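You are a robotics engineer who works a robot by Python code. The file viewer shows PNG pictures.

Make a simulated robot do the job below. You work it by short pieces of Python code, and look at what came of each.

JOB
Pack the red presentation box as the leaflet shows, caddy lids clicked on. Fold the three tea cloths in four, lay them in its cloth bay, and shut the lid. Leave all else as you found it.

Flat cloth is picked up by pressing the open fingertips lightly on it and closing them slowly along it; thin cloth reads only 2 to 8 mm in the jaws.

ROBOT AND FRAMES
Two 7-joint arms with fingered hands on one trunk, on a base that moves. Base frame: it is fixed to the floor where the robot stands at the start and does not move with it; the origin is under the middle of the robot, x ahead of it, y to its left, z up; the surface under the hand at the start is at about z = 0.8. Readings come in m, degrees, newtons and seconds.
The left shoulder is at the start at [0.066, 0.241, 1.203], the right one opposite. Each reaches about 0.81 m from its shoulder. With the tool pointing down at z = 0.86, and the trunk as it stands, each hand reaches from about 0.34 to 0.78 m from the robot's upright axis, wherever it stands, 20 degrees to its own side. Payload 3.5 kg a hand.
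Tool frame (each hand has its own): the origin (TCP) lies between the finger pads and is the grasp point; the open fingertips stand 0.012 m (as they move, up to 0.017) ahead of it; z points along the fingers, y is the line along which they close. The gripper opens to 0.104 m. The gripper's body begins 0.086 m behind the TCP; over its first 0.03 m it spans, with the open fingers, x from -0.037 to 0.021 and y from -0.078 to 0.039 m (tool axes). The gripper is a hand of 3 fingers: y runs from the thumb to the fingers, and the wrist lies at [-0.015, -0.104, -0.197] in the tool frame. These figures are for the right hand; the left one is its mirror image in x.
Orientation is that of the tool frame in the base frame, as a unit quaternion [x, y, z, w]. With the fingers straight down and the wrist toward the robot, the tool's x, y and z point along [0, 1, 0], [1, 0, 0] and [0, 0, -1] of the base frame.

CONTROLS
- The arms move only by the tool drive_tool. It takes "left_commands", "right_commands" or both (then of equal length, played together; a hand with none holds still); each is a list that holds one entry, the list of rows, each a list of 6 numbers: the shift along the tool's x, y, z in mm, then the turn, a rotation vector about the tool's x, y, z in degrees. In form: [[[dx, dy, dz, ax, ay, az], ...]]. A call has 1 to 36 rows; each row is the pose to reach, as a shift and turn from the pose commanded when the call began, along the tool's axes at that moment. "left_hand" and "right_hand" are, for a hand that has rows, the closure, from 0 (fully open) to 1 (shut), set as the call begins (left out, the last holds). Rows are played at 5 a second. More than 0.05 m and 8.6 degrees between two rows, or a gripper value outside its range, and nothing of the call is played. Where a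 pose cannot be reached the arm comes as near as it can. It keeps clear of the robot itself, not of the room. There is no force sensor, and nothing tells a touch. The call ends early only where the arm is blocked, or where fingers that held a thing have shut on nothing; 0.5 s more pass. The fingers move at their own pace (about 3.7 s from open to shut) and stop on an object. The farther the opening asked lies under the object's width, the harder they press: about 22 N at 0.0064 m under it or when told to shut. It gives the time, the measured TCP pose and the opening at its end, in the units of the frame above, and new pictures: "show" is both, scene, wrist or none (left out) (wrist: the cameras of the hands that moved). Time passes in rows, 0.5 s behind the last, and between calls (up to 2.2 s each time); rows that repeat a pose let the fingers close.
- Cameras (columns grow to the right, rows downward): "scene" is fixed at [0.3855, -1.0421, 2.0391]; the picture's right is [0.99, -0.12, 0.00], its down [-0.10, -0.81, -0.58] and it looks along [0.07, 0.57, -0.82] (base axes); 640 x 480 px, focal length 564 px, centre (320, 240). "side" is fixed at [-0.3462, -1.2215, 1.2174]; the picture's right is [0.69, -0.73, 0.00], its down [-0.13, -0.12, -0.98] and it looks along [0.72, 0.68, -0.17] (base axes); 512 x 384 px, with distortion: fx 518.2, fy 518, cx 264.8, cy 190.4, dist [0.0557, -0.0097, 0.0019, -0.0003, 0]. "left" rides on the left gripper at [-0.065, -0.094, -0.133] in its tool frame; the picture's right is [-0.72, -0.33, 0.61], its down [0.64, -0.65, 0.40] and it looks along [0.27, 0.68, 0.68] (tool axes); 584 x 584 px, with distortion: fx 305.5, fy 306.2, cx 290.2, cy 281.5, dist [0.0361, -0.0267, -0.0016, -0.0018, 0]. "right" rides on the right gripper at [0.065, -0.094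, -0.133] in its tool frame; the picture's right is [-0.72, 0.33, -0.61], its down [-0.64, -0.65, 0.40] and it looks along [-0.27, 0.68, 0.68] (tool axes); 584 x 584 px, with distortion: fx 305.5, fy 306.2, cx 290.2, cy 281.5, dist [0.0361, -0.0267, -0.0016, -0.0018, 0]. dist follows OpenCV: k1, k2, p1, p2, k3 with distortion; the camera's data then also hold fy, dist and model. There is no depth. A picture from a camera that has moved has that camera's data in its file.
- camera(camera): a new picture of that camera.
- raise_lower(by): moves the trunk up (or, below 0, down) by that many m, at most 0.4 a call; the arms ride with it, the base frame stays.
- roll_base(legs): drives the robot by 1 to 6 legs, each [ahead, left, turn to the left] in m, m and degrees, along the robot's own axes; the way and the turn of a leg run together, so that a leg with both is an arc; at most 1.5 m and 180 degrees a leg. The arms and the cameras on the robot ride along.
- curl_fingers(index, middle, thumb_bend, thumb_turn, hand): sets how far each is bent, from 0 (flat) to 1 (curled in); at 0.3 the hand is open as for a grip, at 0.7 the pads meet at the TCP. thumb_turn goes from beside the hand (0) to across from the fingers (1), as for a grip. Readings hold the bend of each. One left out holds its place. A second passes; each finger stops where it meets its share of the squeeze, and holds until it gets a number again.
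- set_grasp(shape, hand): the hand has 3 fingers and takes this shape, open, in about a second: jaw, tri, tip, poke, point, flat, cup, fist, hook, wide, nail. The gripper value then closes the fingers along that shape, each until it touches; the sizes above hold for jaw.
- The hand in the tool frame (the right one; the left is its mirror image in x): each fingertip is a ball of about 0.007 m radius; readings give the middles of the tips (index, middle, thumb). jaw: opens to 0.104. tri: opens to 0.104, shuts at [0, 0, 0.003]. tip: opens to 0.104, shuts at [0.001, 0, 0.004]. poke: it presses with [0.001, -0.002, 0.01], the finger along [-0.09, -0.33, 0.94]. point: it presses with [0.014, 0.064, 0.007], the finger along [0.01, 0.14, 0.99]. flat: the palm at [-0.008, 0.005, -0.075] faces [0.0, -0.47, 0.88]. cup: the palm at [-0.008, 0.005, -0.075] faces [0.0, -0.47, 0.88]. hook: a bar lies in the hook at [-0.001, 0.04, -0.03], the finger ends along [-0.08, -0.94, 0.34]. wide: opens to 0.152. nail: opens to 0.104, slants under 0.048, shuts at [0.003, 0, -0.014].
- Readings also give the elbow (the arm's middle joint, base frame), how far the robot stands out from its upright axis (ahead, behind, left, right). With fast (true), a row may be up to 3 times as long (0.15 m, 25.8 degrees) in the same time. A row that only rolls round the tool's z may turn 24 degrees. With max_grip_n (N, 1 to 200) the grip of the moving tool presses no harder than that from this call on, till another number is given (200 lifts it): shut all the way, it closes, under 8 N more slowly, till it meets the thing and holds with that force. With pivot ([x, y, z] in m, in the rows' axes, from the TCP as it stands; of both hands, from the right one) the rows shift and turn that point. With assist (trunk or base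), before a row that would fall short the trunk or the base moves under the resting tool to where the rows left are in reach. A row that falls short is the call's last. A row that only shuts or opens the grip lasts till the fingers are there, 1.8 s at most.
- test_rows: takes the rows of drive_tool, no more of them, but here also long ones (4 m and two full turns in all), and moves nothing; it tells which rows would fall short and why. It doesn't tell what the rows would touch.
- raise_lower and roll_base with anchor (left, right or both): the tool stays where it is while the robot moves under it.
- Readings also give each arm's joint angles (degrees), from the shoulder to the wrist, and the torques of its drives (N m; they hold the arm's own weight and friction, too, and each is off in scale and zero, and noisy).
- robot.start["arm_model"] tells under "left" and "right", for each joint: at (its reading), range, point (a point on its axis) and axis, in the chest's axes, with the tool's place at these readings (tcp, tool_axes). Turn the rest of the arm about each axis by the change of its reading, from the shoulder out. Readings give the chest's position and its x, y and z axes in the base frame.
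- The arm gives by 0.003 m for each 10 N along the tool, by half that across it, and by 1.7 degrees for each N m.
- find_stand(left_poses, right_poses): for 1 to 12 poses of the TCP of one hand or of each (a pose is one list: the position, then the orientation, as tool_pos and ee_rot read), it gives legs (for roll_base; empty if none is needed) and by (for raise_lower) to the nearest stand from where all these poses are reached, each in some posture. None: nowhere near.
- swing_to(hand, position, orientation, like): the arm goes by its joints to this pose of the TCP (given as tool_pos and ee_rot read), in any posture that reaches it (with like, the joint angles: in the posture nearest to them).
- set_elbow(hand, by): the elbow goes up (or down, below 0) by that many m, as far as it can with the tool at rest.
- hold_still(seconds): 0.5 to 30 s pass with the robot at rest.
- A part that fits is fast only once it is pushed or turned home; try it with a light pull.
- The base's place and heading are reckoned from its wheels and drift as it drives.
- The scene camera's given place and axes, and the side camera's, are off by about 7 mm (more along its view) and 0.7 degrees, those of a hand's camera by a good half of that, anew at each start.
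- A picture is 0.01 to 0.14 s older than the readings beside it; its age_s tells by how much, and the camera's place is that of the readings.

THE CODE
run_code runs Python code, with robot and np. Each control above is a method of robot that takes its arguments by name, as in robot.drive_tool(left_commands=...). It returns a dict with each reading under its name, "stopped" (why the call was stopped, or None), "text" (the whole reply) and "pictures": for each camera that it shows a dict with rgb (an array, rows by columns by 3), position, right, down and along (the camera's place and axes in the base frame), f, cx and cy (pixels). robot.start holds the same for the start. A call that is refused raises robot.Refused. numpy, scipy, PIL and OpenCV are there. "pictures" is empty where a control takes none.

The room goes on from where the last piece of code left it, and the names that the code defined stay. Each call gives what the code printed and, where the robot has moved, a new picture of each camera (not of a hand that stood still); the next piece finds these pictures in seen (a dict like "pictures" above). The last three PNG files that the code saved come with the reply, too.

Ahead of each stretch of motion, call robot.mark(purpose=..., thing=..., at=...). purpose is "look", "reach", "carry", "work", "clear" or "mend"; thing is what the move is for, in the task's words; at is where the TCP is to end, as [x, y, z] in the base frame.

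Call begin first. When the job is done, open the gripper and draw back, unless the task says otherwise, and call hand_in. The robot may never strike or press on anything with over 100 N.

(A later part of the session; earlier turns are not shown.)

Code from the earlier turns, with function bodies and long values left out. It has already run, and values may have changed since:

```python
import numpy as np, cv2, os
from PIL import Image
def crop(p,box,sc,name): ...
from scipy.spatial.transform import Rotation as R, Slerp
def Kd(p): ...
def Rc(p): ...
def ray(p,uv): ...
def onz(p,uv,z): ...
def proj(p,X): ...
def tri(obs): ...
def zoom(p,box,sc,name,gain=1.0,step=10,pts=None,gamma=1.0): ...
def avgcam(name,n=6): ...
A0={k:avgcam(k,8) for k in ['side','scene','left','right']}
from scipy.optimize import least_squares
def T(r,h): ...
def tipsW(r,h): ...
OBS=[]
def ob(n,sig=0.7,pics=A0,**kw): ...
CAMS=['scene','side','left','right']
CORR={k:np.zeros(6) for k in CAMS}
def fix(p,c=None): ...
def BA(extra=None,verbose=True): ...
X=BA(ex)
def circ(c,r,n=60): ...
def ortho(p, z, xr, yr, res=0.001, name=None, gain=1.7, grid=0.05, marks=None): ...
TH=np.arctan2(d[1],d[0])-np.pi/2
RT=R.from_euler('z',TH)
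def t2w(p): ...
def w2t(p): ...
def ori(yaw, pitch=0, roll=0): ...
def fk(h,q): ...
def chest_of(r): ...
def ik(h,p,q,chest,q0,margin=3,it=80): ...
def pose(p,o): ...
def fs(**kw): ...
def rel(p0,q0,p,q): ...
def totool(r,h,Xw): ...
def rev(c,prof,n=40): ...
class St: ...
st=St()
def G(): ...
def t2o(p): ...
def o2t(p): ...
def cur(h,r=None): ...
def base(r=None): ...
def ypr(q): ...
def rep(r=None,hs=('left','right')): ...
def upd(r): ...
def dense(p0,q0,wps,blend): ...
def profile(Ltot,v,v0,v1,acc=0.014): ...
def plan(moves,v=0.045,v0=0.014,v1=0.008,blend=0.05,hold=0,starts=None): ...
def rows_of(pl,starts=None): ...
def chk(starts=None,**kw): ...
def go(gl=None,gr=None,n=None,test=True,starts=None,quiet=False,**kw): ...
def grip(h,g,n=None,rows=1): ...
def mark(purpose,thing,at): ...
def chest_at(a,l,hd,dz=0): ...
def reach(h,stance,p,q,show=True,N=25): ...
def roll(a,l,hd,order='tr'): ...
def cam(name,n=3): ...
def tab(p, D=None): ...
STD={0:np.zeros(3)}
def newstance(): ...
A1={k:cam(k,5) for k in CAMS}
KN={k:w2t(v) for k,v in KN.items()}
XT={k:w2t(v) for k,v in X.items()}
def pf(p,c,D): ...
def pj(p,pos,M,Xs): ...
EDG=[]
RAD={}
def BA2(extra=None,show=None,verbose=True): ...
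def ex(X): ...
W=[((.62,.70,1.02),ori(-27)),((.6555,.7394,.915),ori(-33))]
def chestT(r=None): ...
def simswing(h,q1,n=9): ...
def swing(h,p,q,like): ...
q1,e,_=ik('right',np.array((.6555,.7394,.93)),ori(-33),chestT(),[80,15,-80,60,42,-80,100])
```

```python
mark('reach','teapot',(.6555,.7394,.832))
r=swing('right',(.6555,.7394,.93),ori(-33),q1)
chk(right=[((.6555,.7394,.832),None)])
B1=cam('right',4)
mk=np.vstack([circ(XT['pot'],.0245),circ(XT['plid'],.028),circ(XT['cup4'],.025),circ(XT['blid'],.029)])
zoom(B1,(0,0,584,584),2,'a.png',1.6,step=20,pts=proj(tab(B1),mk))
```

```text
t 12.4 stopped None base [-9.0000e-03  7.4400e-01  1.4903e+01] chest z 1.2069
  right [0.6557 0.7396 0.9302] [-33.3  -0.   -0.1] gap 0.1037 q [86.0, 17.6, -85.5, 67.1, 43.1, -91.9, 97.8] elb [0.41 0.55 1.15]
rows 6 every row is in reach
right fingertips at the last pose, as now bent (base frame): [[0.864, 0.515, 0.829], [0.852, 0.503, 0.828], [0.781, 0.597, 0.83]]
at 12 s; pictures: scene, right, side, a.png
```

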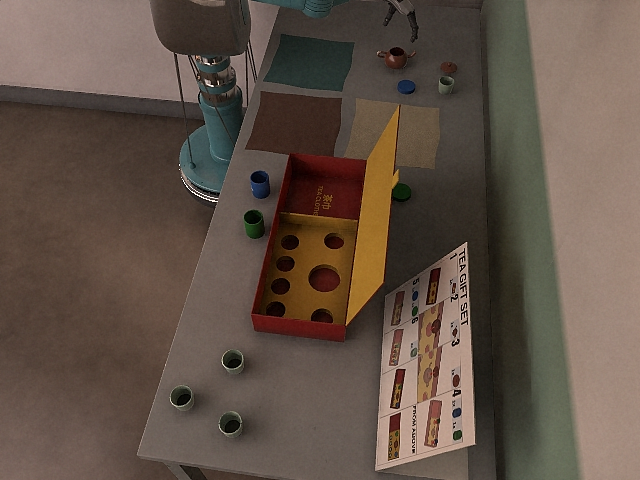

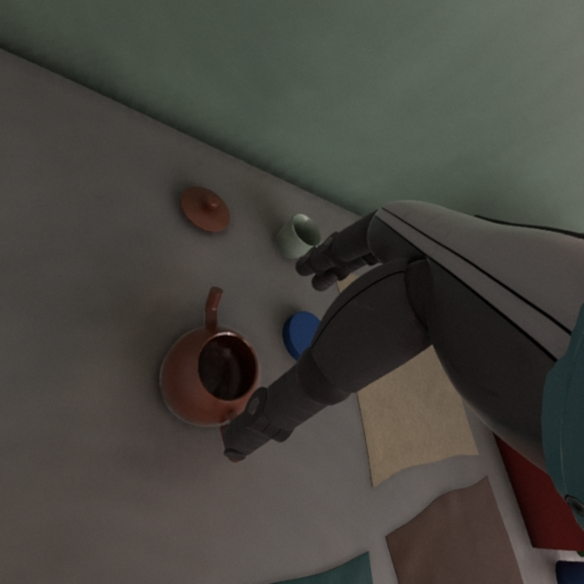

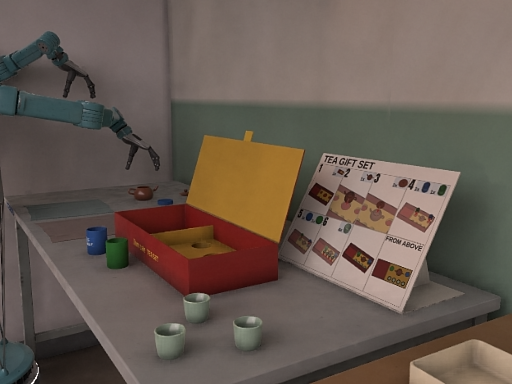

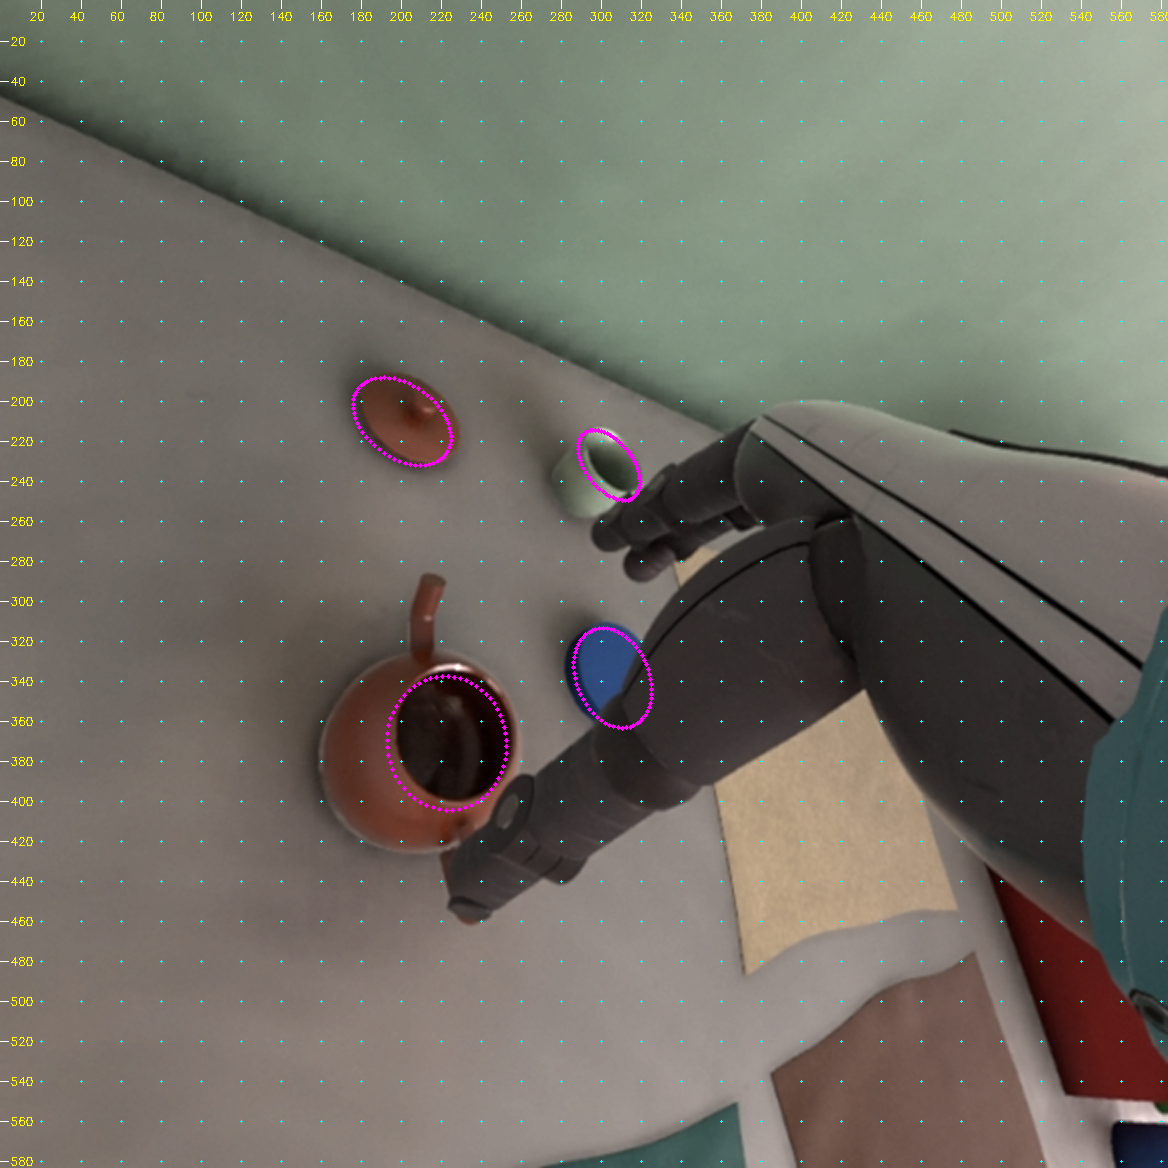

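```python
from scipy.ndimage import map_coordinates, gaussian_filter
def edges(p,c,r,pol=0,w=(7,3,2),n=72,ang=None,fitr=True,wt=(1/3,1/3,1/3),tp=None,minmag=0.012,log=True):
    # pol=+1: brighter outside, -1: darker outside, 0: any colour change
    tp=tp or tab(p); im=p['rgb'].astype(float); im=np.log(im+12) if log else im/80
    im=np.stack([gaussian_filter(im[...,k],0.6) for k in range(3)],-1)
    c=np.array(c,float); t=np.radians(np.linspace(0,360,n,endpoint=False) if ang is None else np.linspace(ang[0],ang[1],n))
    e=np.c_[np.cos(t),np.sin(t),0*t]
    for ww in w:
        u=proj(tp,c+r*e); tg=proj(tp,c+r*np.c_[np.cos(t+.01),np.sin(t+.01),0*t])-u
        nn=np.c_[tg[:,1],-tg[:,0]]; nn/=np.linalg.norm(nn,axis=1)[:,None]
        nn*=np.sign(((proj(tp,c+1.05*r*e)-u)*nn).sum(1))[:,None]
        s=np.arange(-ww-.5,ww+.51,.25); Q=u[:,None]+s[None,:,None]*nn[:,None]
        V=np.stack([map_coordinates(im[...,k],[Q[...,1],Q[...,0]],order=3,mode='nearest') for k in range(3)],-1)
        g=np.gradient(V,axis=1)*4; g=np.linalg.norm(g,axis=-1) if pol==0 else pol*(g@np.array(wt))
        j=g.argmax(1); ok=(g.max(1)>minmag)&(j>0)&(j<len(s)-1)&(u>2).all(1)&(u<np.array(im.shape[1::-1])-3).all(1)
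        E=Q[np.arange(len(t)),j][ok]; Wp=onz(tp,E,c[2])[:,:2]; sc=np.linalg.norm(c-tp['position'])/p['f']
        f=lambda x:(np.linalg.norm(Wp-x[:2],axis=1)-(x[2] if fitr else r))/sc
        x=least_squares(f,np.r_[c[:2],r],loss='cauchy',f_scale=0.5,x_scale=1e-3).x; c[:2]=x[:2]; r=x[2] if fitr else r
        good=np.abs(f(x))<0.9
    return c,r,E[good]
def addedge(name,p,rk,sig=0.3,**kw):
    c,r,E=edges(p,XT[name],RAD[rk],**kw); print(name,p['name'],p.get('stance'),c.round(4),round(r,4),len(E)); EDG.append((name,p,E,sig,rk)); return E
RAD.update(potin=.0243,plid=.028,cup=.025,hP=.0405,hC=.027,hc=.025,clid=.029)
E1=addedge('pot',B1,'potin',pol=1); E2=addedge('plid',B1,'plid',pol=1,wt=(-.6,1,.6))
E3=addedge('pot',A1['left'],'potin',pol=1); E4=addedge('plid',A1['left'],'plid',pol=1,wt=(-.6,1,.6))
addedge('pot',A1['right'],'potin',pol=1,w=(3,2)); addedge('plid',A1['right'],'plid',pol=1,wt=(-.6,1,.6),w=(3,2))
ob('be0',.7,{'right':B1},right=(372,487.3));ob('br1',.7,{'right':B1},right=(384.7,535.7));ob('br2',.7,{'right':B1},right=(487,475.3));ob('te1',.7,{'right':B1},right=(368.3,550.3))
ob('cup4',.7,{'right':B1},right=(305,231)); ob('knob',.7,{'right':B1},right=(212.5,204))
BA2(ex,show=['pot','plid','knob','cup4','blid','br1','hP','FL','spout'])
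zoom(B1,(140,170,340,450),4,'a.png',2.2,step=10,pts=np.vstack([E1,E2]))
rep()
```

```text
pot right 1 [0.6584 0.7365 0.8502] 0.0242 72
plid right 1 [0.8412 0.733  0.8057] 0.0301 57
pot left 1 [0.6553 0.7404 0.8502] 0.024 72
plid left 1 [0.8383 0.7384 0.8057] 0.0288 61
pot right 1 [0.6553 0.7385 0.8502] 0.0234 72
plid right 1 [0.8381 0.737  0.8057] 0.0291 67
  res cup4 right 1 [ 1.7 -0.1]
  res knob right 1 [-0.8 -3. ]
scene [-4.9 -0.5 -3.4] [ 0.2  -0.42  0.16]
side [-2.4  4.2 -1.4] [-0.25  0.45 -0.  ]
left [-0.5 -0.3 -4.6] [-0.01  0.08 -0.12]
right [-2.   3.4 -6.9] [0.08 0.01 0.52]
D [-3.5  6. ] 0.23 {'plid': np.float64(0.0296), 'potin': np.float64(0.0241)}
pot [0.6576 0.7352 0.8509]
plid [0.8385 0.732  0.8089]
knob [0.8384 0.7318 0.8243]
cup4 [0.8268 0.6137 0.8427]
blid [0.7002 0.6118 0.8137]
br1 [0.4962 0.5367 0.8012]
hP [ 0.532  -0.1699  0.8233]
FL [0.3856 0.1889 0.8869]
spout [0.7198 0.7435 0.85  ]
t 12.4 stopped None base [-7.0000e-03  7.4500e-01  1.4797e+01] chest z 1.2069
  left [0.4801 0.9437 1.2123] [14.9 -0.1  0.1] gap 0.1037 q [118.3, 22.2, -77.6, 94.4, 75.7, -97.2, 69.7] elb [0.23 1.15 1.31]
  right [0.658  0.7391 0.9302] [-33.4  -0.   -0.1] gap 0.1037 q [86.0, 17.6, -85.5, 67.1, 43.1, -91.9, 97.8] elb [0.42 0.55 1.15]
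at 12 s; pictures: a.png
```

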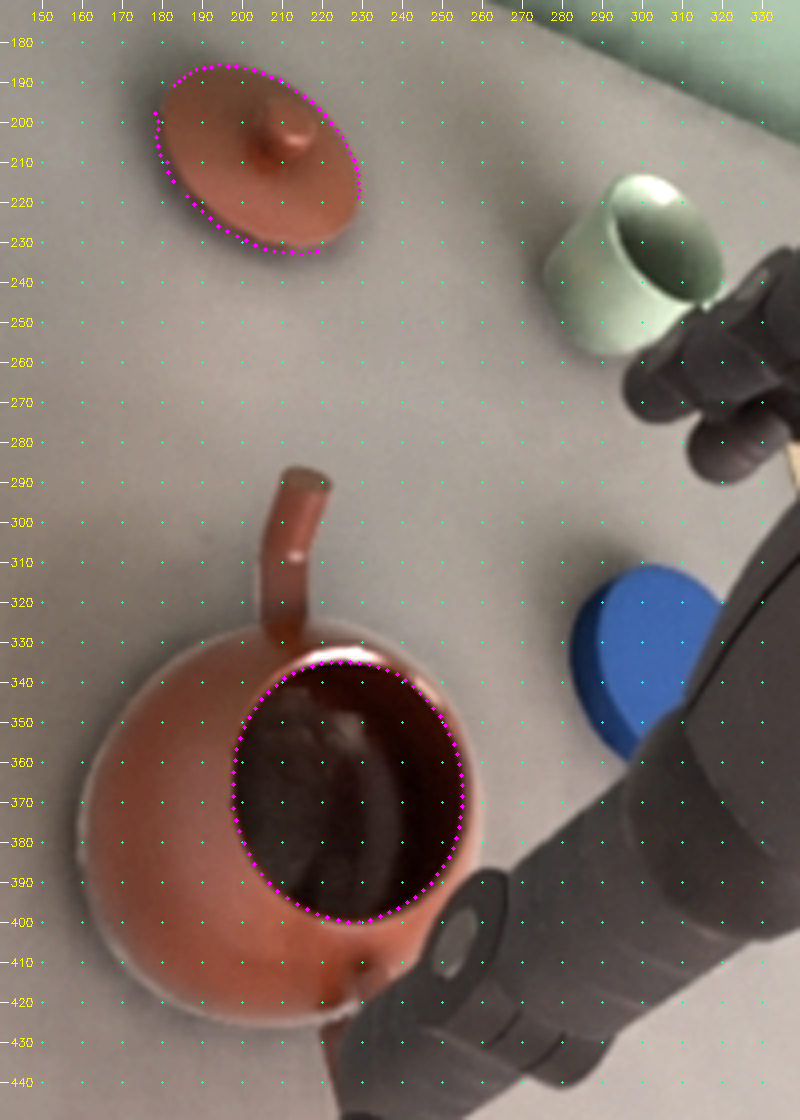

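```python
def tipsT(h,r=None): return o2t(tipsW(r or st.r,h))
def ballpts(tp,c,r=.007,n=30):
    v=c-tp['position'];v/=np.linalg.norm(v);a=np.cross(v,[0,0,1.]);a/=np.linalg.norm(a);b=np.cross(v,a);t=np.linspace(0,2*np.pi,n,endpoint=False)
    return proj(tp,c+r*(np.outer(np.cos(t),a)+np.outer(np.sin(t),b)))
def tipview(p,h):
    tp=tab(p); tt=tipsT(h,p['r']); pts=np.vstack([ballpts(tp,c) for c in tt]); uv=proj(tp,tt); print(uv.round(1))
    a=zoom(p,(int(uv[0,0])-35,int(uv[0,1])-30,int(uv[0,0])+35,int(uv[0,1])+40),8,None,2.5,step=10,pts=pts)
    b=zoom(p,(int(uv[2,0])-35,int(uv[2,1])-40,int(uv[2,0])+35,int(uv[2,1])+30),8,None,2.5,step=10,pts=pts)
    return np.hstack([a,b])
Image.fromarray(np.vstack([tipview(B1,'right'),tipview(A1['left'],'left')])).save('a.png')
```

```text
[[303.4 268.1]
 [320.2 282.4]
 [242.2 437. ]]
[[277.3 273.5]
 [261.8 288. ]
 [344.  447.3]]
at 12 s; pictures: a.png
```

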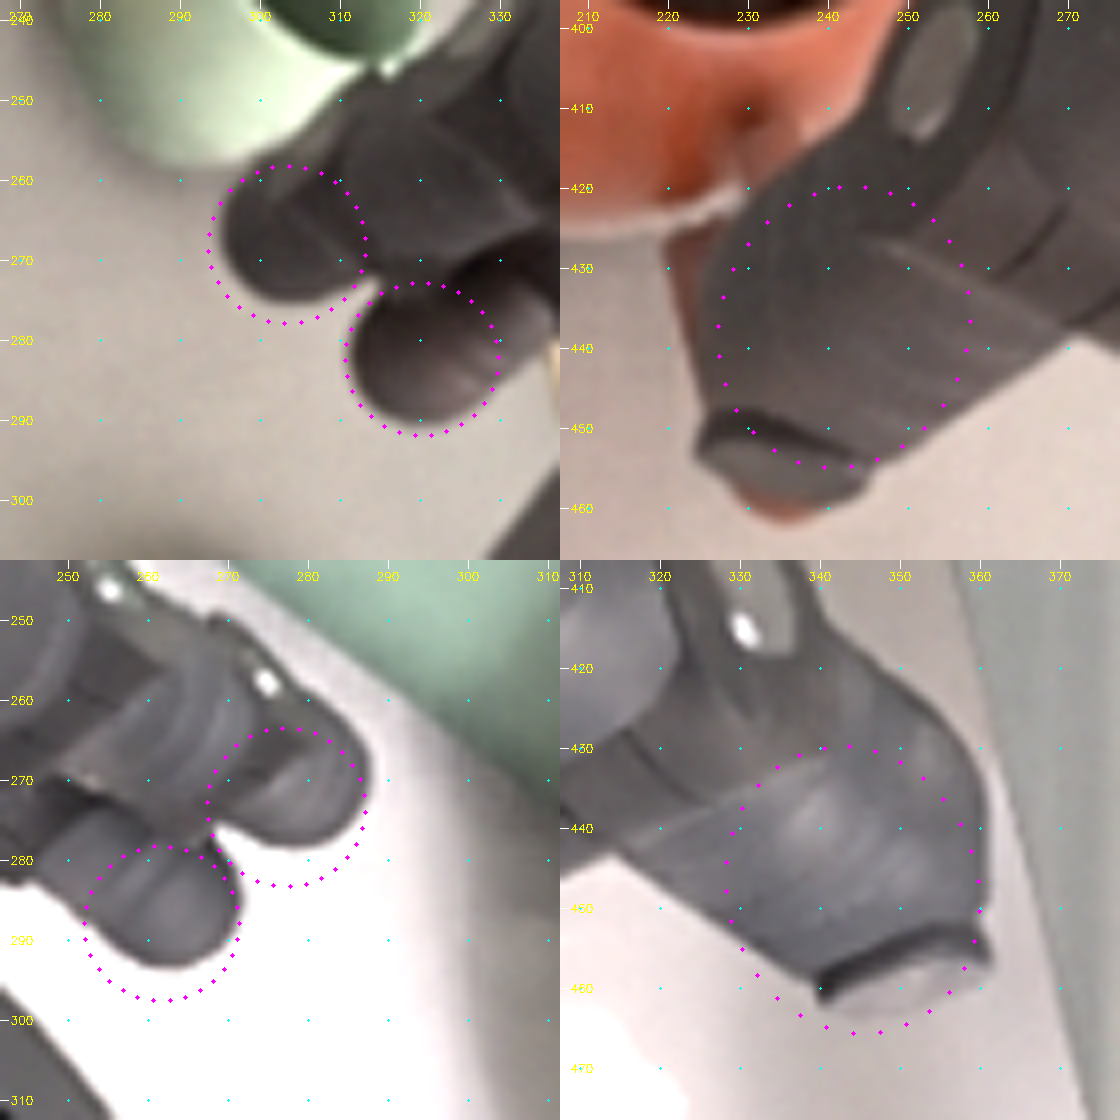

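```python
OBS[:]=[o for o in OBS if not(o[0] in('li','lm','lt') and o[1]['name']=='left') and not (o[1] is B1 and o[0] in('knob','cup4'))]
ob('ri',.8,right=(304.3,266.3));ob('rm',.8,right=(320.3,281.5));ob('rt',2.5,right=(241.8,440))
ob('li',.8,left=(279,269.5));ob('lm',.8,left=(262.5,284.5));ob('lt',2.5,left=(343.7,444))
ob('cup4',.7,{'right':B1},right=(306,231)); ob('knob',.7,{'right':B1},right=(211.8,201.5))
BA2(ex,show=['pot','plid','knob','cup4','blid','br1','hP','FL','BRb','spout'])
rep()
print(np.degrees(np.arctan2(*(XT['spout']-XT['pot'])[1::-1])))
zoom(B1,(140,270,300,450),6,'a.png',2.2,step=10,pts=proj(tab(B1),rev(XT['pot'],[(.0385,.822),(.036,.81),(.035,.835)],60)))
```

```text
res rt right 0 [ 2.  -6.1]
scene [-3.9 -0.3 -3.5] [ 0.21 -0.48  0.14]
side [-1.4  3.9 -2.2] [-0.28  0.38  0.05]
left [-1.   2.2 -5.1] [ 0.05  0.06 -0.26]
right [-2.9  4.  -7.4] [0.13 0.03 0.52]
D [-3.2  6. ] 0.16 {'plid': np.float64(0.0297), 'potin': np.float64(0.0241)}
pot [0.656  0.7365 0.8501]
plid [0.8373 0.7337 0.8083]
knob [0.8373 0.7336 0.8236]
cup4 [0.8256 0.615  0.8424]
blid [0.6989 0.6131 0.813 ]
br1 [0.4947 0.5375 0.8005]
hP [ 0.5314 -0.1696  0.823 ]
FL [0.3844 0.1895 0.8865]
BRb [ 0.6026 -0.3266  0.7998]
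spout [0.7183 0.745  0.8493]
t 12.4 stopped None base [-8.0000e-03  7.4500e-01  1.4868e+01] chest z 1.2069
  left [0.4786 0.9442 1.2123] [14.9 -0.1  0.1] gap 0.1037 q [118.3, 22.2, -77.6, 94.4, 75.7, -97.2, 69.7] elb [0.23 1.15 1.31]
  right [0.6568 0.7398 0.9302] [-33.3  -0.   -0.1] gap 0.1037 q [86.0, 17.6, -85.5, 67.1, 43.1, -91.9, 97.8] elb [0.42 0.55 1.15]
7.775207977470533
at 12 s; pictures: a.png
```

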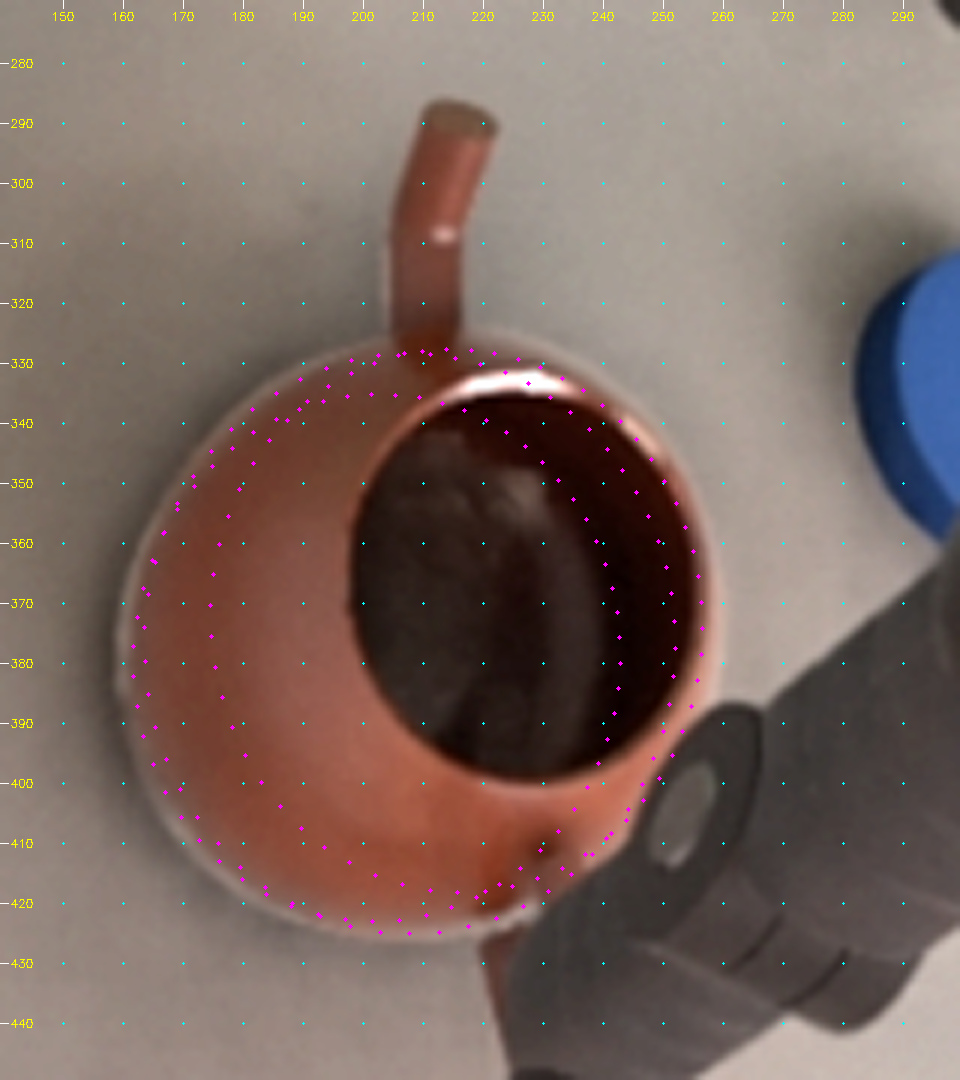

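```python
o=ori(-33); g=np.r_[XT['pot'][:2],.8315]+o.apply([.001,0,0])
mark('reach','teapot',g)
r=go(right=[(g+[0,0,.05],o),(g,o)],v=.035,blend=.02,gr=0.05)
r=grip('right',0.45,n=14)
B2=cam('right',3)
zoom(B2,(120,200,420,500),3,'a.png',2.2,step=20)
```

```text
t 14.0 stopped None base [-8.0000e-03  7.4500e-01  1.4868e+01] chest z 1.2057
  right [0.6569 0.7372 0.8311] [-32.8   0.2   0.2] gap 0.097 q [77.5, 14.3, -89.6, 58.0, 38.1, -80.5, 100.9] elb [0.4  0.56 1.1 ]
t 15.4 stopped None base [-8.0000e-03  7.4500e-01  1.4868e+01] chest z 1.2057
  right [0.6568 0.7371 0.831 ] [-32.8   0.2   0.2] gap 0.0758 q [77.5, 14.3, -89.6, 58.0, 38.1, -80.5, 100.9] elb [0.4  0.56 1.1 ]
  tips [[0.0065, 0.0391, 0.0038], [-0.0107, 0.0393, 0.0038], [-0.0004, -0.0468, 0.0041]] [0.45, 0.45, 0.37, 0.99]
at 15 s; pictures: scene, right, side, a.png
```

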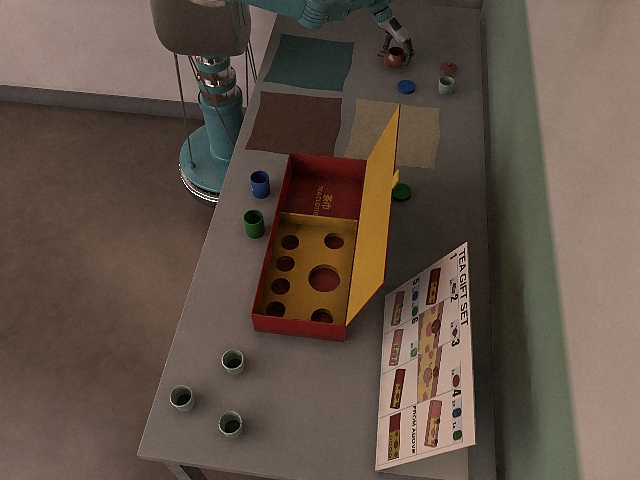

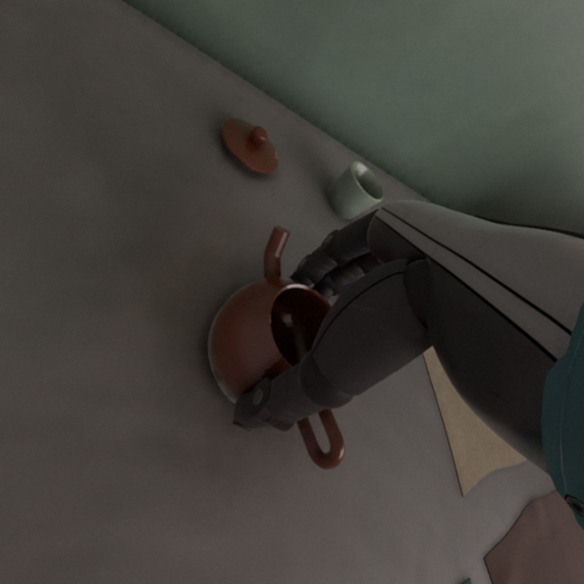

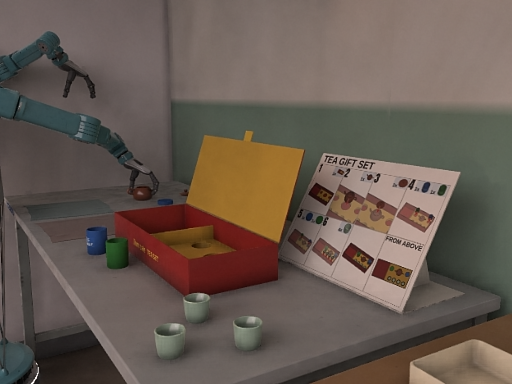

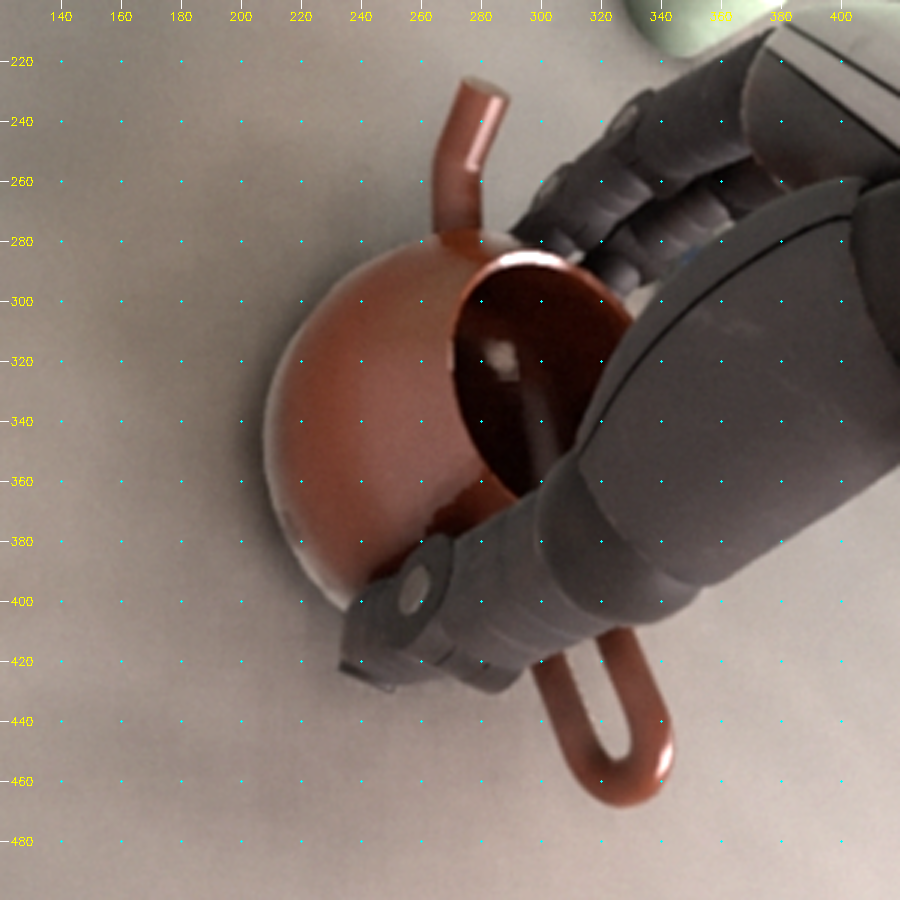

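```python
c,rr,E=edges(B2,XT['pot'],RAD['potin'],pol=1,ang=(-20,190),fitr=False); print(c,XT['pot'],len(E))
p,q=cur('right'); potT=q.inv().apply(c-p); print('pot mouth in tool',potT)
def rb(x,y,z):
    b=base(); return np.array([b[0],b[1],0])+R.from_euler('z',b[2],degrees=True).apply([x,y,z])
W=[(p+[0,0,.07],q),(rb(.50,-.06,.97),ori(base()[2]+35))]
mark('carry','teapot',W[-1][0])
r=go(right=W,v=.04,v0=.008)
B3=cam('right',3)
Image.fromarray(np.hstack([zoom(B2,(180,200,380,480),3,None,2.2,step=20,pts=E),zoom(B3,(180,200,380,480),3,None,2.2,step=20,pts=E)])).save('a.png')
print(r['right_fingertips'])
```

```text
[0.65333989 0.73887208 0.85014329] [0.65599103 0.73650359 0.85014329] 61
pot mouth in tool [-0.00035736 -0.00376813 -0.01915704]
t 19.1 stopped None base [-8.0000e-03  7.4500e-01  1.4868e+01] chest z 1.2061
  right [0.4907 0.8155 0.9709] [49.6 -0.1 -0.1] gap 0.0754 q [90.6, 36.8, -88.8, 112.1, 57.9, -62.2, 47.0] elb [0.41 0.45 1.17]
[[0.0065, 0.0391, 0.0038], [-0.0107, 0.0393, 0.0038], [-0.0004, -0.0468, 0.0041]]
at 19 s; pictures: scene, right, side, a.png
```

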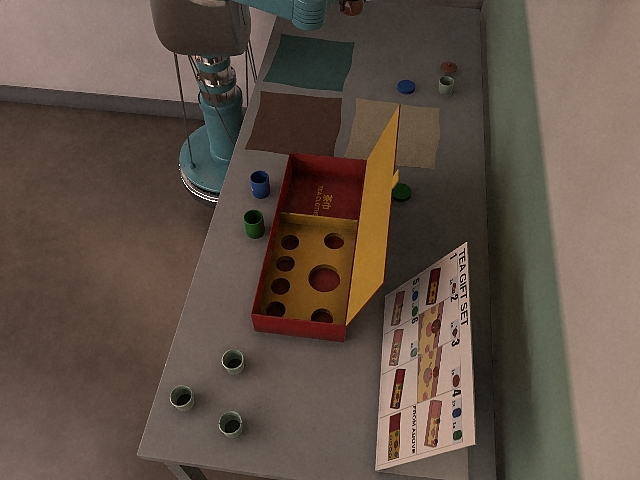

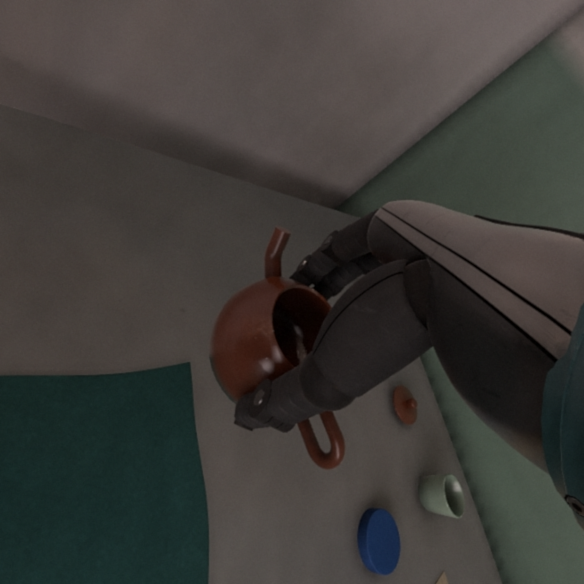

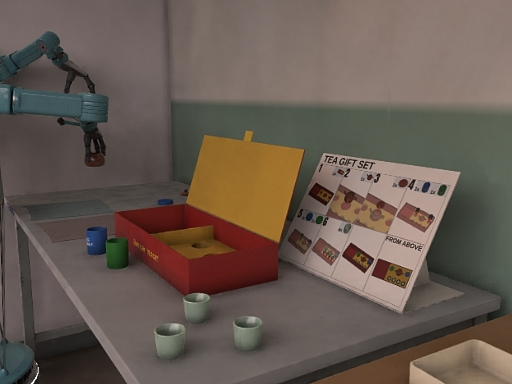

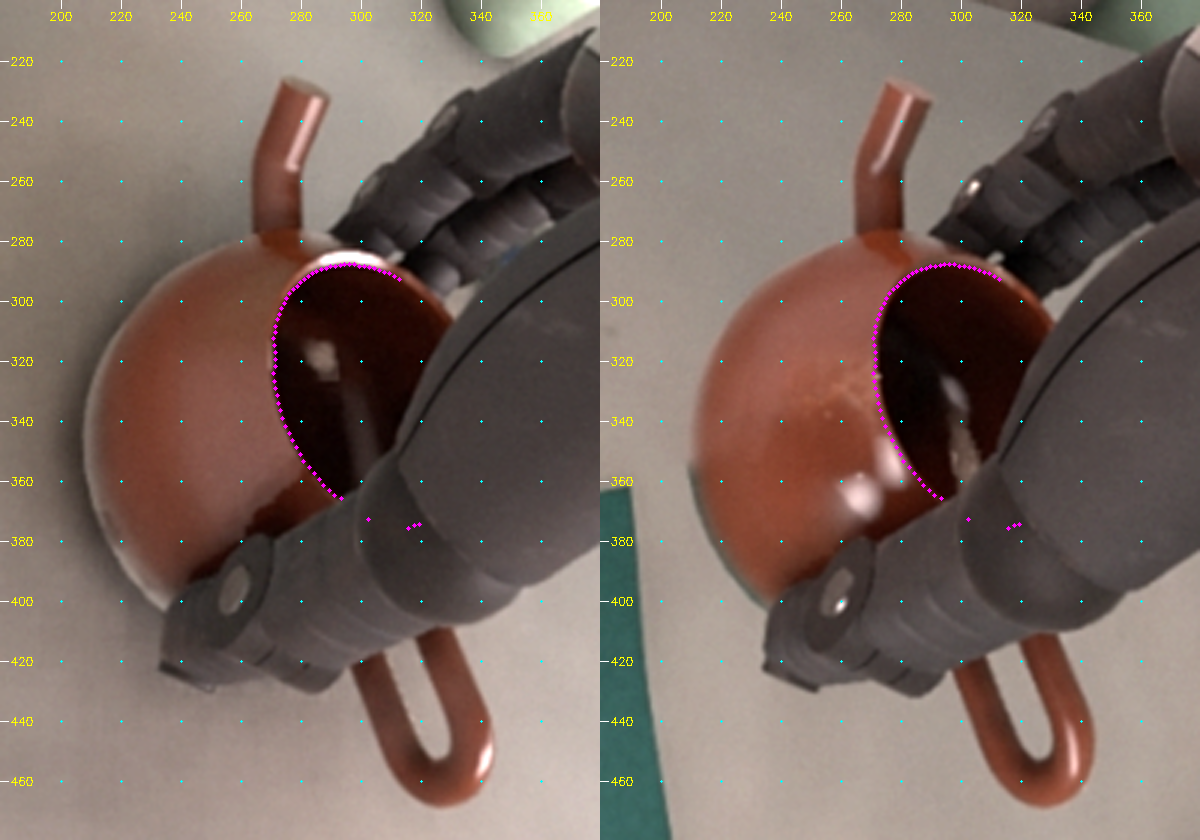

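```python
zoom(B3,(340,370,480,584),5,'a.png',2.2,step=10,pts=proj(tab(B3),np.vstack([circ(XT['plid'],.0285),circ(XT['cup4'],.025),circ(XT['blid'],.029),XT['knob'][None]])))
zoom(B2,(210,105,400,230),6,'b.png',2.2,step=10,pts=proj(tab(B2),np.vstack([circ(XT['plid'],.0285),circ(XT['cup4'],.025),XT['knob'][None]])))
Image.fromarray(np.hstack([zoom(B3,(170,340,220,400),8,None,2.2,pts=proj(tab(B3),[XT['te2']])),zoom(B2,(440,470,490,530),8,None,2.2,pts=proj(tab(B2),[XT['be0']])),zoom(B2,(460,524,510,584),8,None,2.2,pts=proj(tab(B2),[XT['br1']]))])).save('c.png')
```

```text
at 19 s; pictures: a.png, b.png, c.png
```

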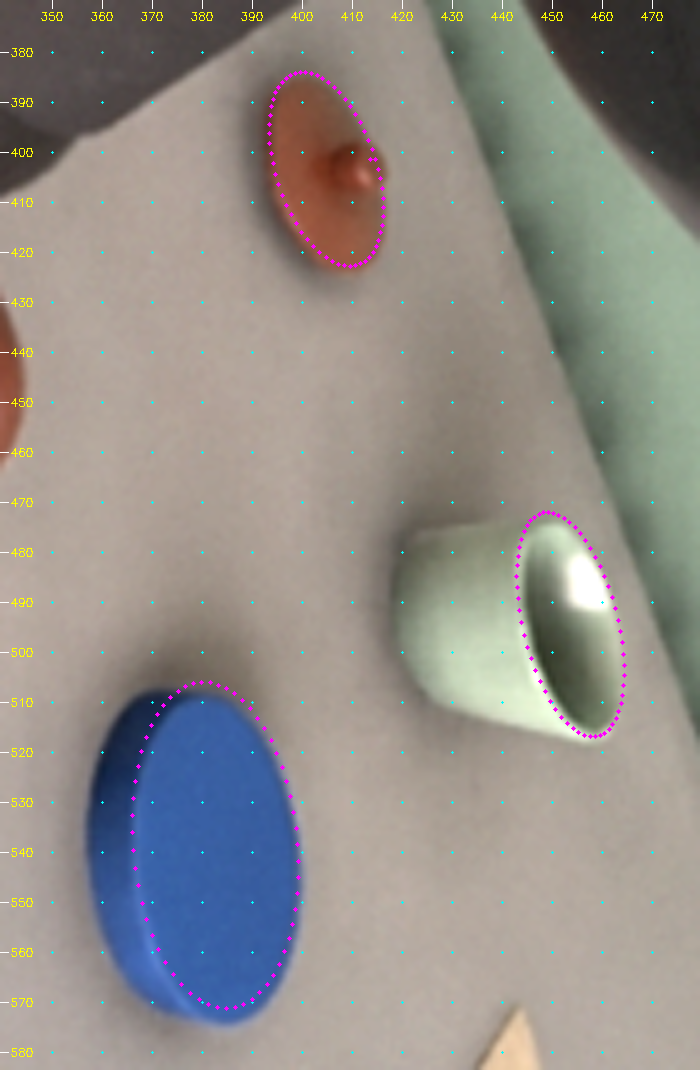

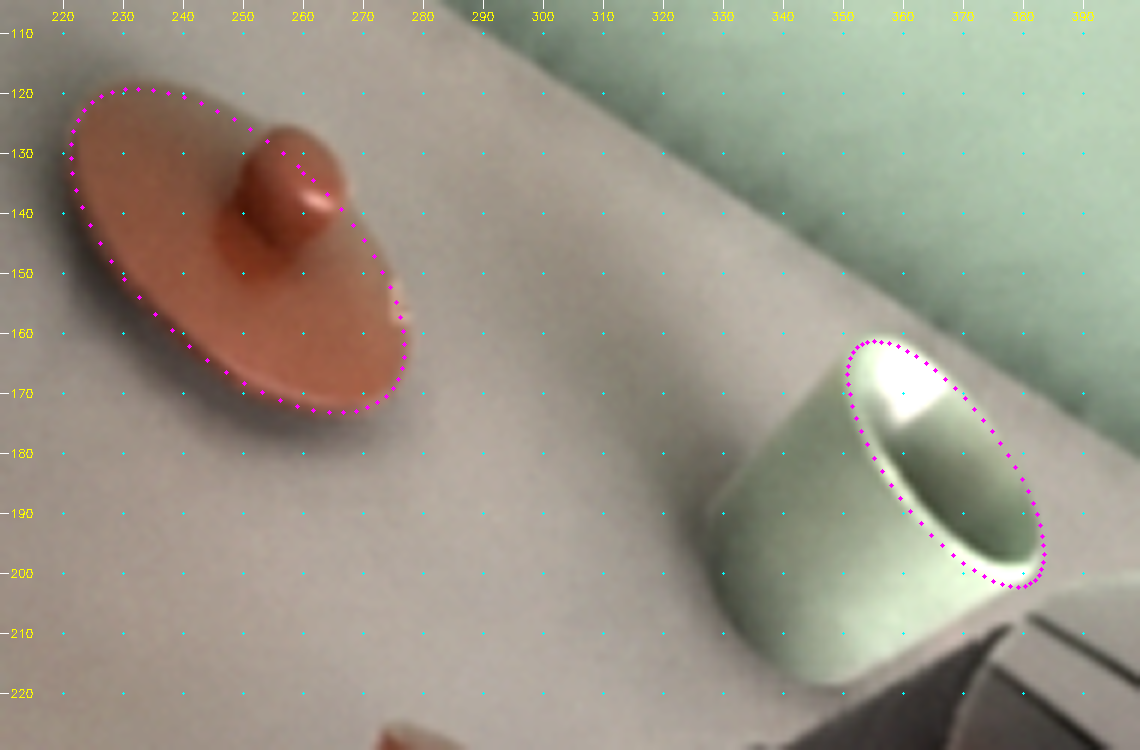

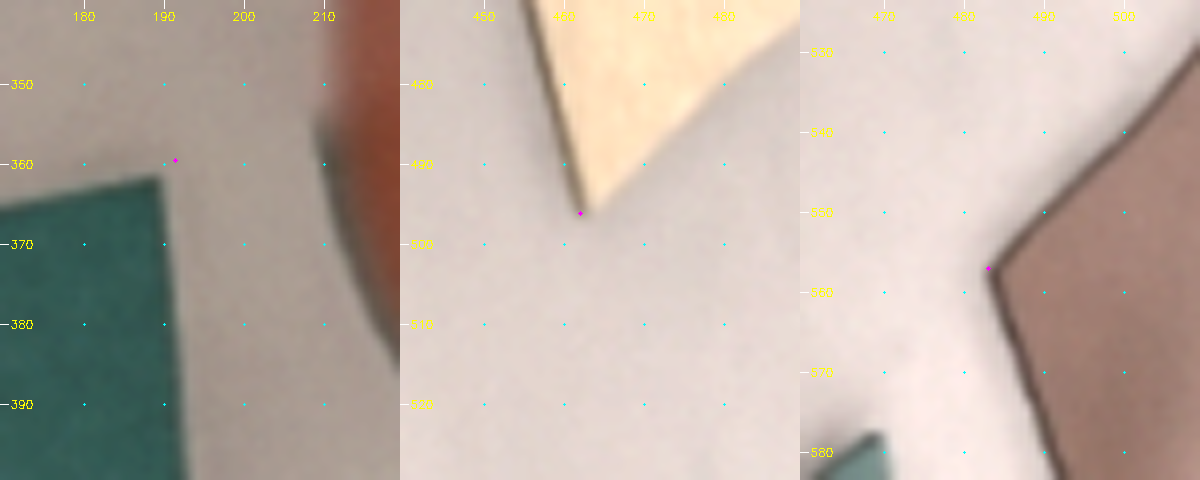

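```python
def obp(p,sig=.7,**kw):
    for n,uv in kw.items(): OBS.append((n,p,np.array(uv,float),sig))
obp(B3,te2=(189.7,361.3),be1=(443.8,570.5),cup4=(453.7,495.5),plid=(404.8,403.7))
obp(B2,be0=(463.5,496.7),br1=(484.3,557.7),te1=(469.5,577.3),cup4=(367,181.3))
RAD['clid']=.0295
addedge('blid',B3,'clid',pol=0,w=(3,2),ang=(-80,80)); addedge('plid',B2,'plid',pol=0,w=(2,2))
EDG[:]=[e for e in EDG if not(e[0]=='plid' and e[1] is not B2)]
for p_ in (B1,A1['left']): addedge('plid',p_,'plid',pol=1,wt=(-3,3,0),w=(3,2))
BA2(ex,show=['plid','knob','cup4','blid','br1','hP','FL','BRb'])
for hd in (-50,-55,-60): reach('left',(base()[0],base()[1],hd),(.8373,.7337,.822),ori(-8))
mark('reach','teapot lid',(.8373,.7337,.822))
r=roll(base()[0],base()[1],-56); newstance()
```

```text
blid right 1 [0.6972 0.6109 0.813 ] 0.0296 72
plid right 1 [0.8392 0.7327 0.8083] 0.029 53
plid right 1 [0.8377 0.7336 0.8083] 0.0294 68
plid left 1 [0.8371 0.7338 0.8083] 0.029 72
  res rt right 0 [ 0.8 -5.4]
scene [-2.2 -0.8 -3. ] [ 0.18 -0.54 -0.04]
side [ 1.9  4.4 -1. ] [-0.24  0.25 -0.09]
left [-0.9  1.7 -5.7] [-0.06  0.06 -0.4 ]
right [-2.9  4.5 -6.5] [0.29 0.1  0.34]
D [-0.3  5.1] 0.23 {'clid': np.float64(0.0295), 'plid': np.float64(0.0288), 'potin': np.float64(0.0241)}
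plid [0.8342 0.7329 0.8099]
knob [0.8343 0.7328 0.8247]
cup4 [0.8241 0.6141 0.8424]
blid [0.6965 0.6115 0.8136]
br1 [0.4934 0.536  0.8013]
hP [ 0.5321 -0.1705  0.824 ]
FL [0.384  0.1883 0.8866]
BRb [ 0.6038 -0.3268  0.8005]
left (0.8373, 0.7337, 0.822) [-8.  0.  0.] margin 75 [ 64.  59. -72.  45.  61. -39.  41.] elbow [0.5  0.89 1.11] n 24
left (0.8373, 0.7337, 0.822) [-8.  0.  0.] margin 76 [ 54.  67. -63.  51.  60. -39.  44.] elbow [0.51 0.89 1.12] n 23
left (0.8373, 0.7337, 0.822) [-8.  0.  0.] margin 74 [ 29.  72. -34.  56.  56. -41.  43.] elbow [0.51 0.89 1.11] n 23
[[0.0, 0.0, -70.7955]]
t 22.6 stopped None base [-1.1000e-02  7.5100e-01 -5.7005e+01] chest z 1.2061
  left [0.3278 0.3502 1.2124] [-56.8  -0.1   0.1] gap 0.1037 q [118.4, 22.1, -77.6, 94.3, 75.7, -97.3, 69.7] elb [0.45 0.65 1.31]
  right [0.2091 0.2982 0.9708] [-22.1  -0.1   0.1] gap 0.0758 q [90.6, 36.8, -88.7, 112.1, 57.9, -62.3, 47.1] elb [-0.17  0.26  1.17]
at 23 s; pictures: scene, right, left, side
```

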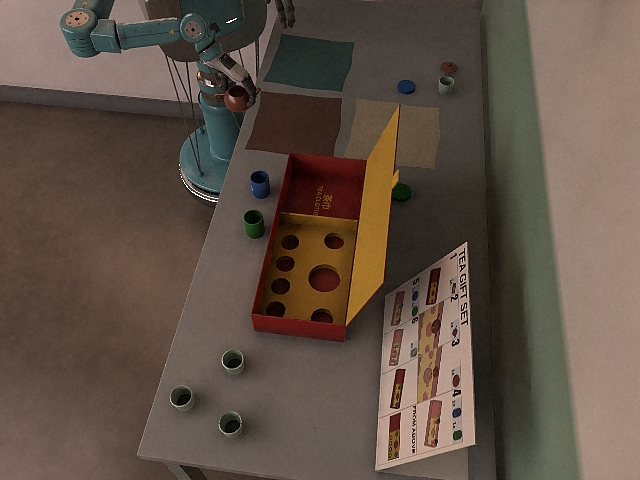

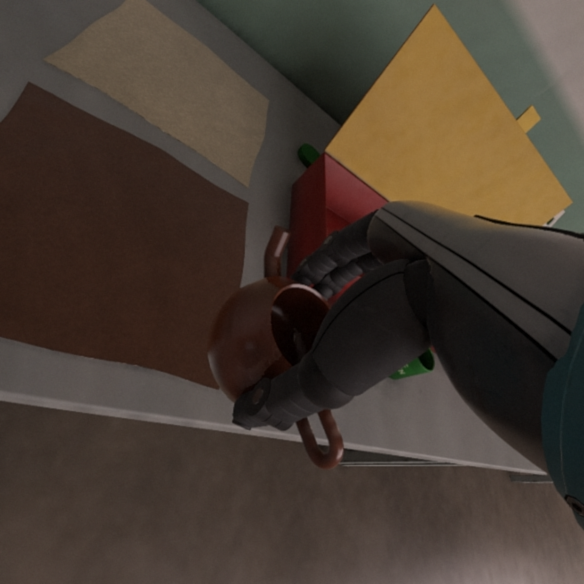

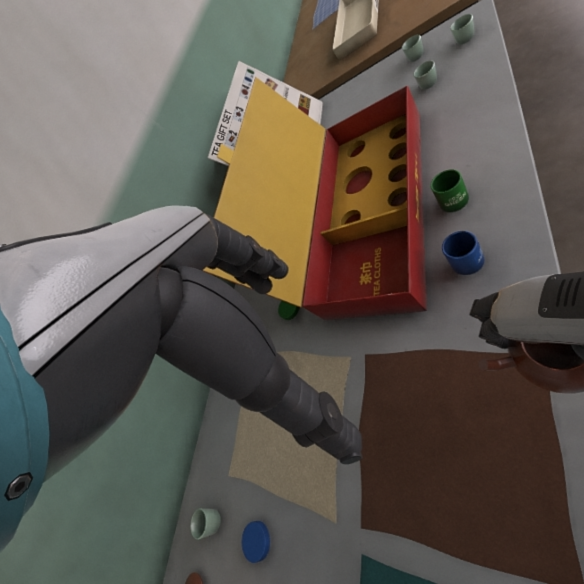

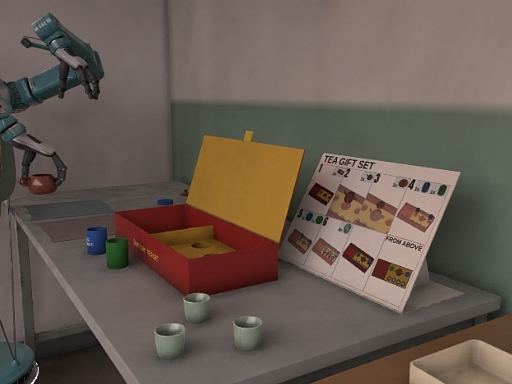

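```python
def sheet(items,name,hw=14,sc=6,gain=2.0,refine=True):
    tiles=[];out={}
    for p,n in items:
        uv=proj(tab(p),XT[n]); x,y=int(round(uv[0])),int(round(uv[1])); H,W=p['rgb'].shape[:2]
        if not(2<x<W-2 and 2<y<H-2): continue
        big=np.pad(p['rgb'],((hw,hw),(hw,hw),(0,0)),mode='edge')[y:y+2*hw+1,x:x+2*hw+1]
        t=np.clip(big*(gain*90/max(60,np.percentile(big,90))),0,255).astype(np.uint8); t=np.ascontiguousarray(cv2.resize(t,None,fx=sc,fy=sc,interpolation=cv2.INTER_CUBIC))
        for k in range(-hw,hw+1):
            for j in range(-hw,hw+1):
                if (x+k)%5==0 and (y+j)%5==0: cv2.circle(t,(int((k+hw+.5)*sc),int((j+hw+.5)*sc)),1 if (x+k)%10==0 and (y+j)%10==0 else 0,(0,255,255),-1)
        P=lambda u:(int((u[0]-x+hw+.5)*sc),int((u[1]-y+hw+.5)*sc))
        cv2.circle(t,P(uv),2,(255,0,255),-1)
        if refine:
            im=np.log(p['rgb'].astype(float)+12); gy,gx=np.gradient(np.stack([gaussian_filter(im[...,k],.7) for k in range(3)],-1),axis=(0,1)); u=uv.copy()
            for w in (9,7,6,6,6):
                xs,ys=np.meshgrid(np.arange(int(u[0])-w,int(u[0])+w+2).clip(0,W-1),np.arange(int(u[1])-w,int(u[1])+w+2).clip(0,H-1)); d2=(xs-u[0])**2+(ys-u[1])**2; wt=np.exp(-d2/w**2)*(1-np.exp(-d2/5))
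                a=(gx[ys,xs]**2).sum(-1)*wt;b=(gx[ys,xs]*gy[ys,xs]).sum(-1)*wt;c=(gy[ys,xs]**2).sum(-1)*wt
                u=np.linalg.solve([[a.sum(),b.sum()],[b.sum(),c.sum()]],[(a*xs+b*ys).sum(),(b*xs+c*ys).sum()]); u=np.clip(u,uv-12,uv+12)
            cv2.circle(t,P(u),3,(0,255,0),1); out[(p['name'],n)]=u
        cv2.putText(t,'%s %s %.0f,%.0f'%(p['name'][0],n,*uv),(2,12),0,.42,(255,255,0),1); tiles.append(t)
    while len(tiles)%6: tiles.append(tiles[0]*0)
    Image.fromarray(np.vstack([np.hstack(tiles[i:i+6]) for i in range(0,len(tiles),6)])).save(name); return out
C1={k:cam(k,3) for k in('left','right')}
o_=sheet([(C1['left'],n) for n in('FL','FR','BL','br1','br2','be0','be1','te1','DB','TL','LR')]+[(C1['right'],n) for n in('LL','LR','TL','TR','BL','br1','br2','be0','be2')],'a.png')
```

```text
at 23 s; pictures: a.png
```

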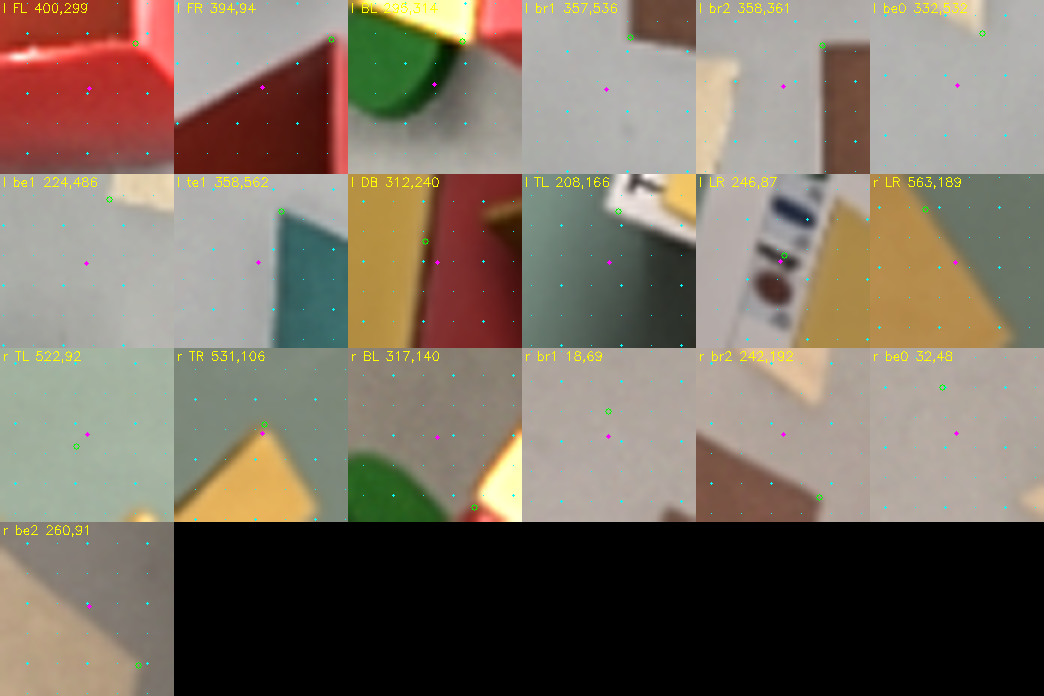

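```python
def loc(obs):
    def f(D):
        r=[]
        for p,n,uv in obs:
            pos,M=pf(p,CORR[p['name']],D); r+=list(pj(p,pos,M,XT[n])[0]-uv)
        return np.r_[r,(D-st.D)/.05]
    s=least_squares(f,st.D,loss='soft_l1',x_scale=1e-3); st.D=s.x.copy(); STD[st.stance]=s.x.copy()
    print('D',(s.x[:2]*1000).round(1),np.degrees(s.x[2]).round(2),'res',s.fun[:-3].round(1),'base',base().round(3))
loc([(C1[c],n,o_[(c,n)]) for c,n in [('left','FR'),('left','br1'),('left','br2'),('left','be0'),('left','be1'),('left','te1'),('right','br2'),('right','be2')]])
o_=sheet([(C1['left'],n) for n in('FL','FR','BL','br1','br2','be0','be1','te1','DB','TL','LR')]+[(C1['right'],n) for n in('LL','LR','TL','TR','BL','br1','br2','be0','be2')],'a.png')
```

```text
D [-18.9   9.5] -1.13 res [ 0.2 -1.1  0.1  0.1 -0.3  0.2 -0.1 -0.2  0.2  0.5  0.1 -0.4  0.2 -0.5
 -0.6  0. ] base [-1.0000e-02  7.5200e-01 -5.5641e+01]
at 23 s; pictures: a.png
```

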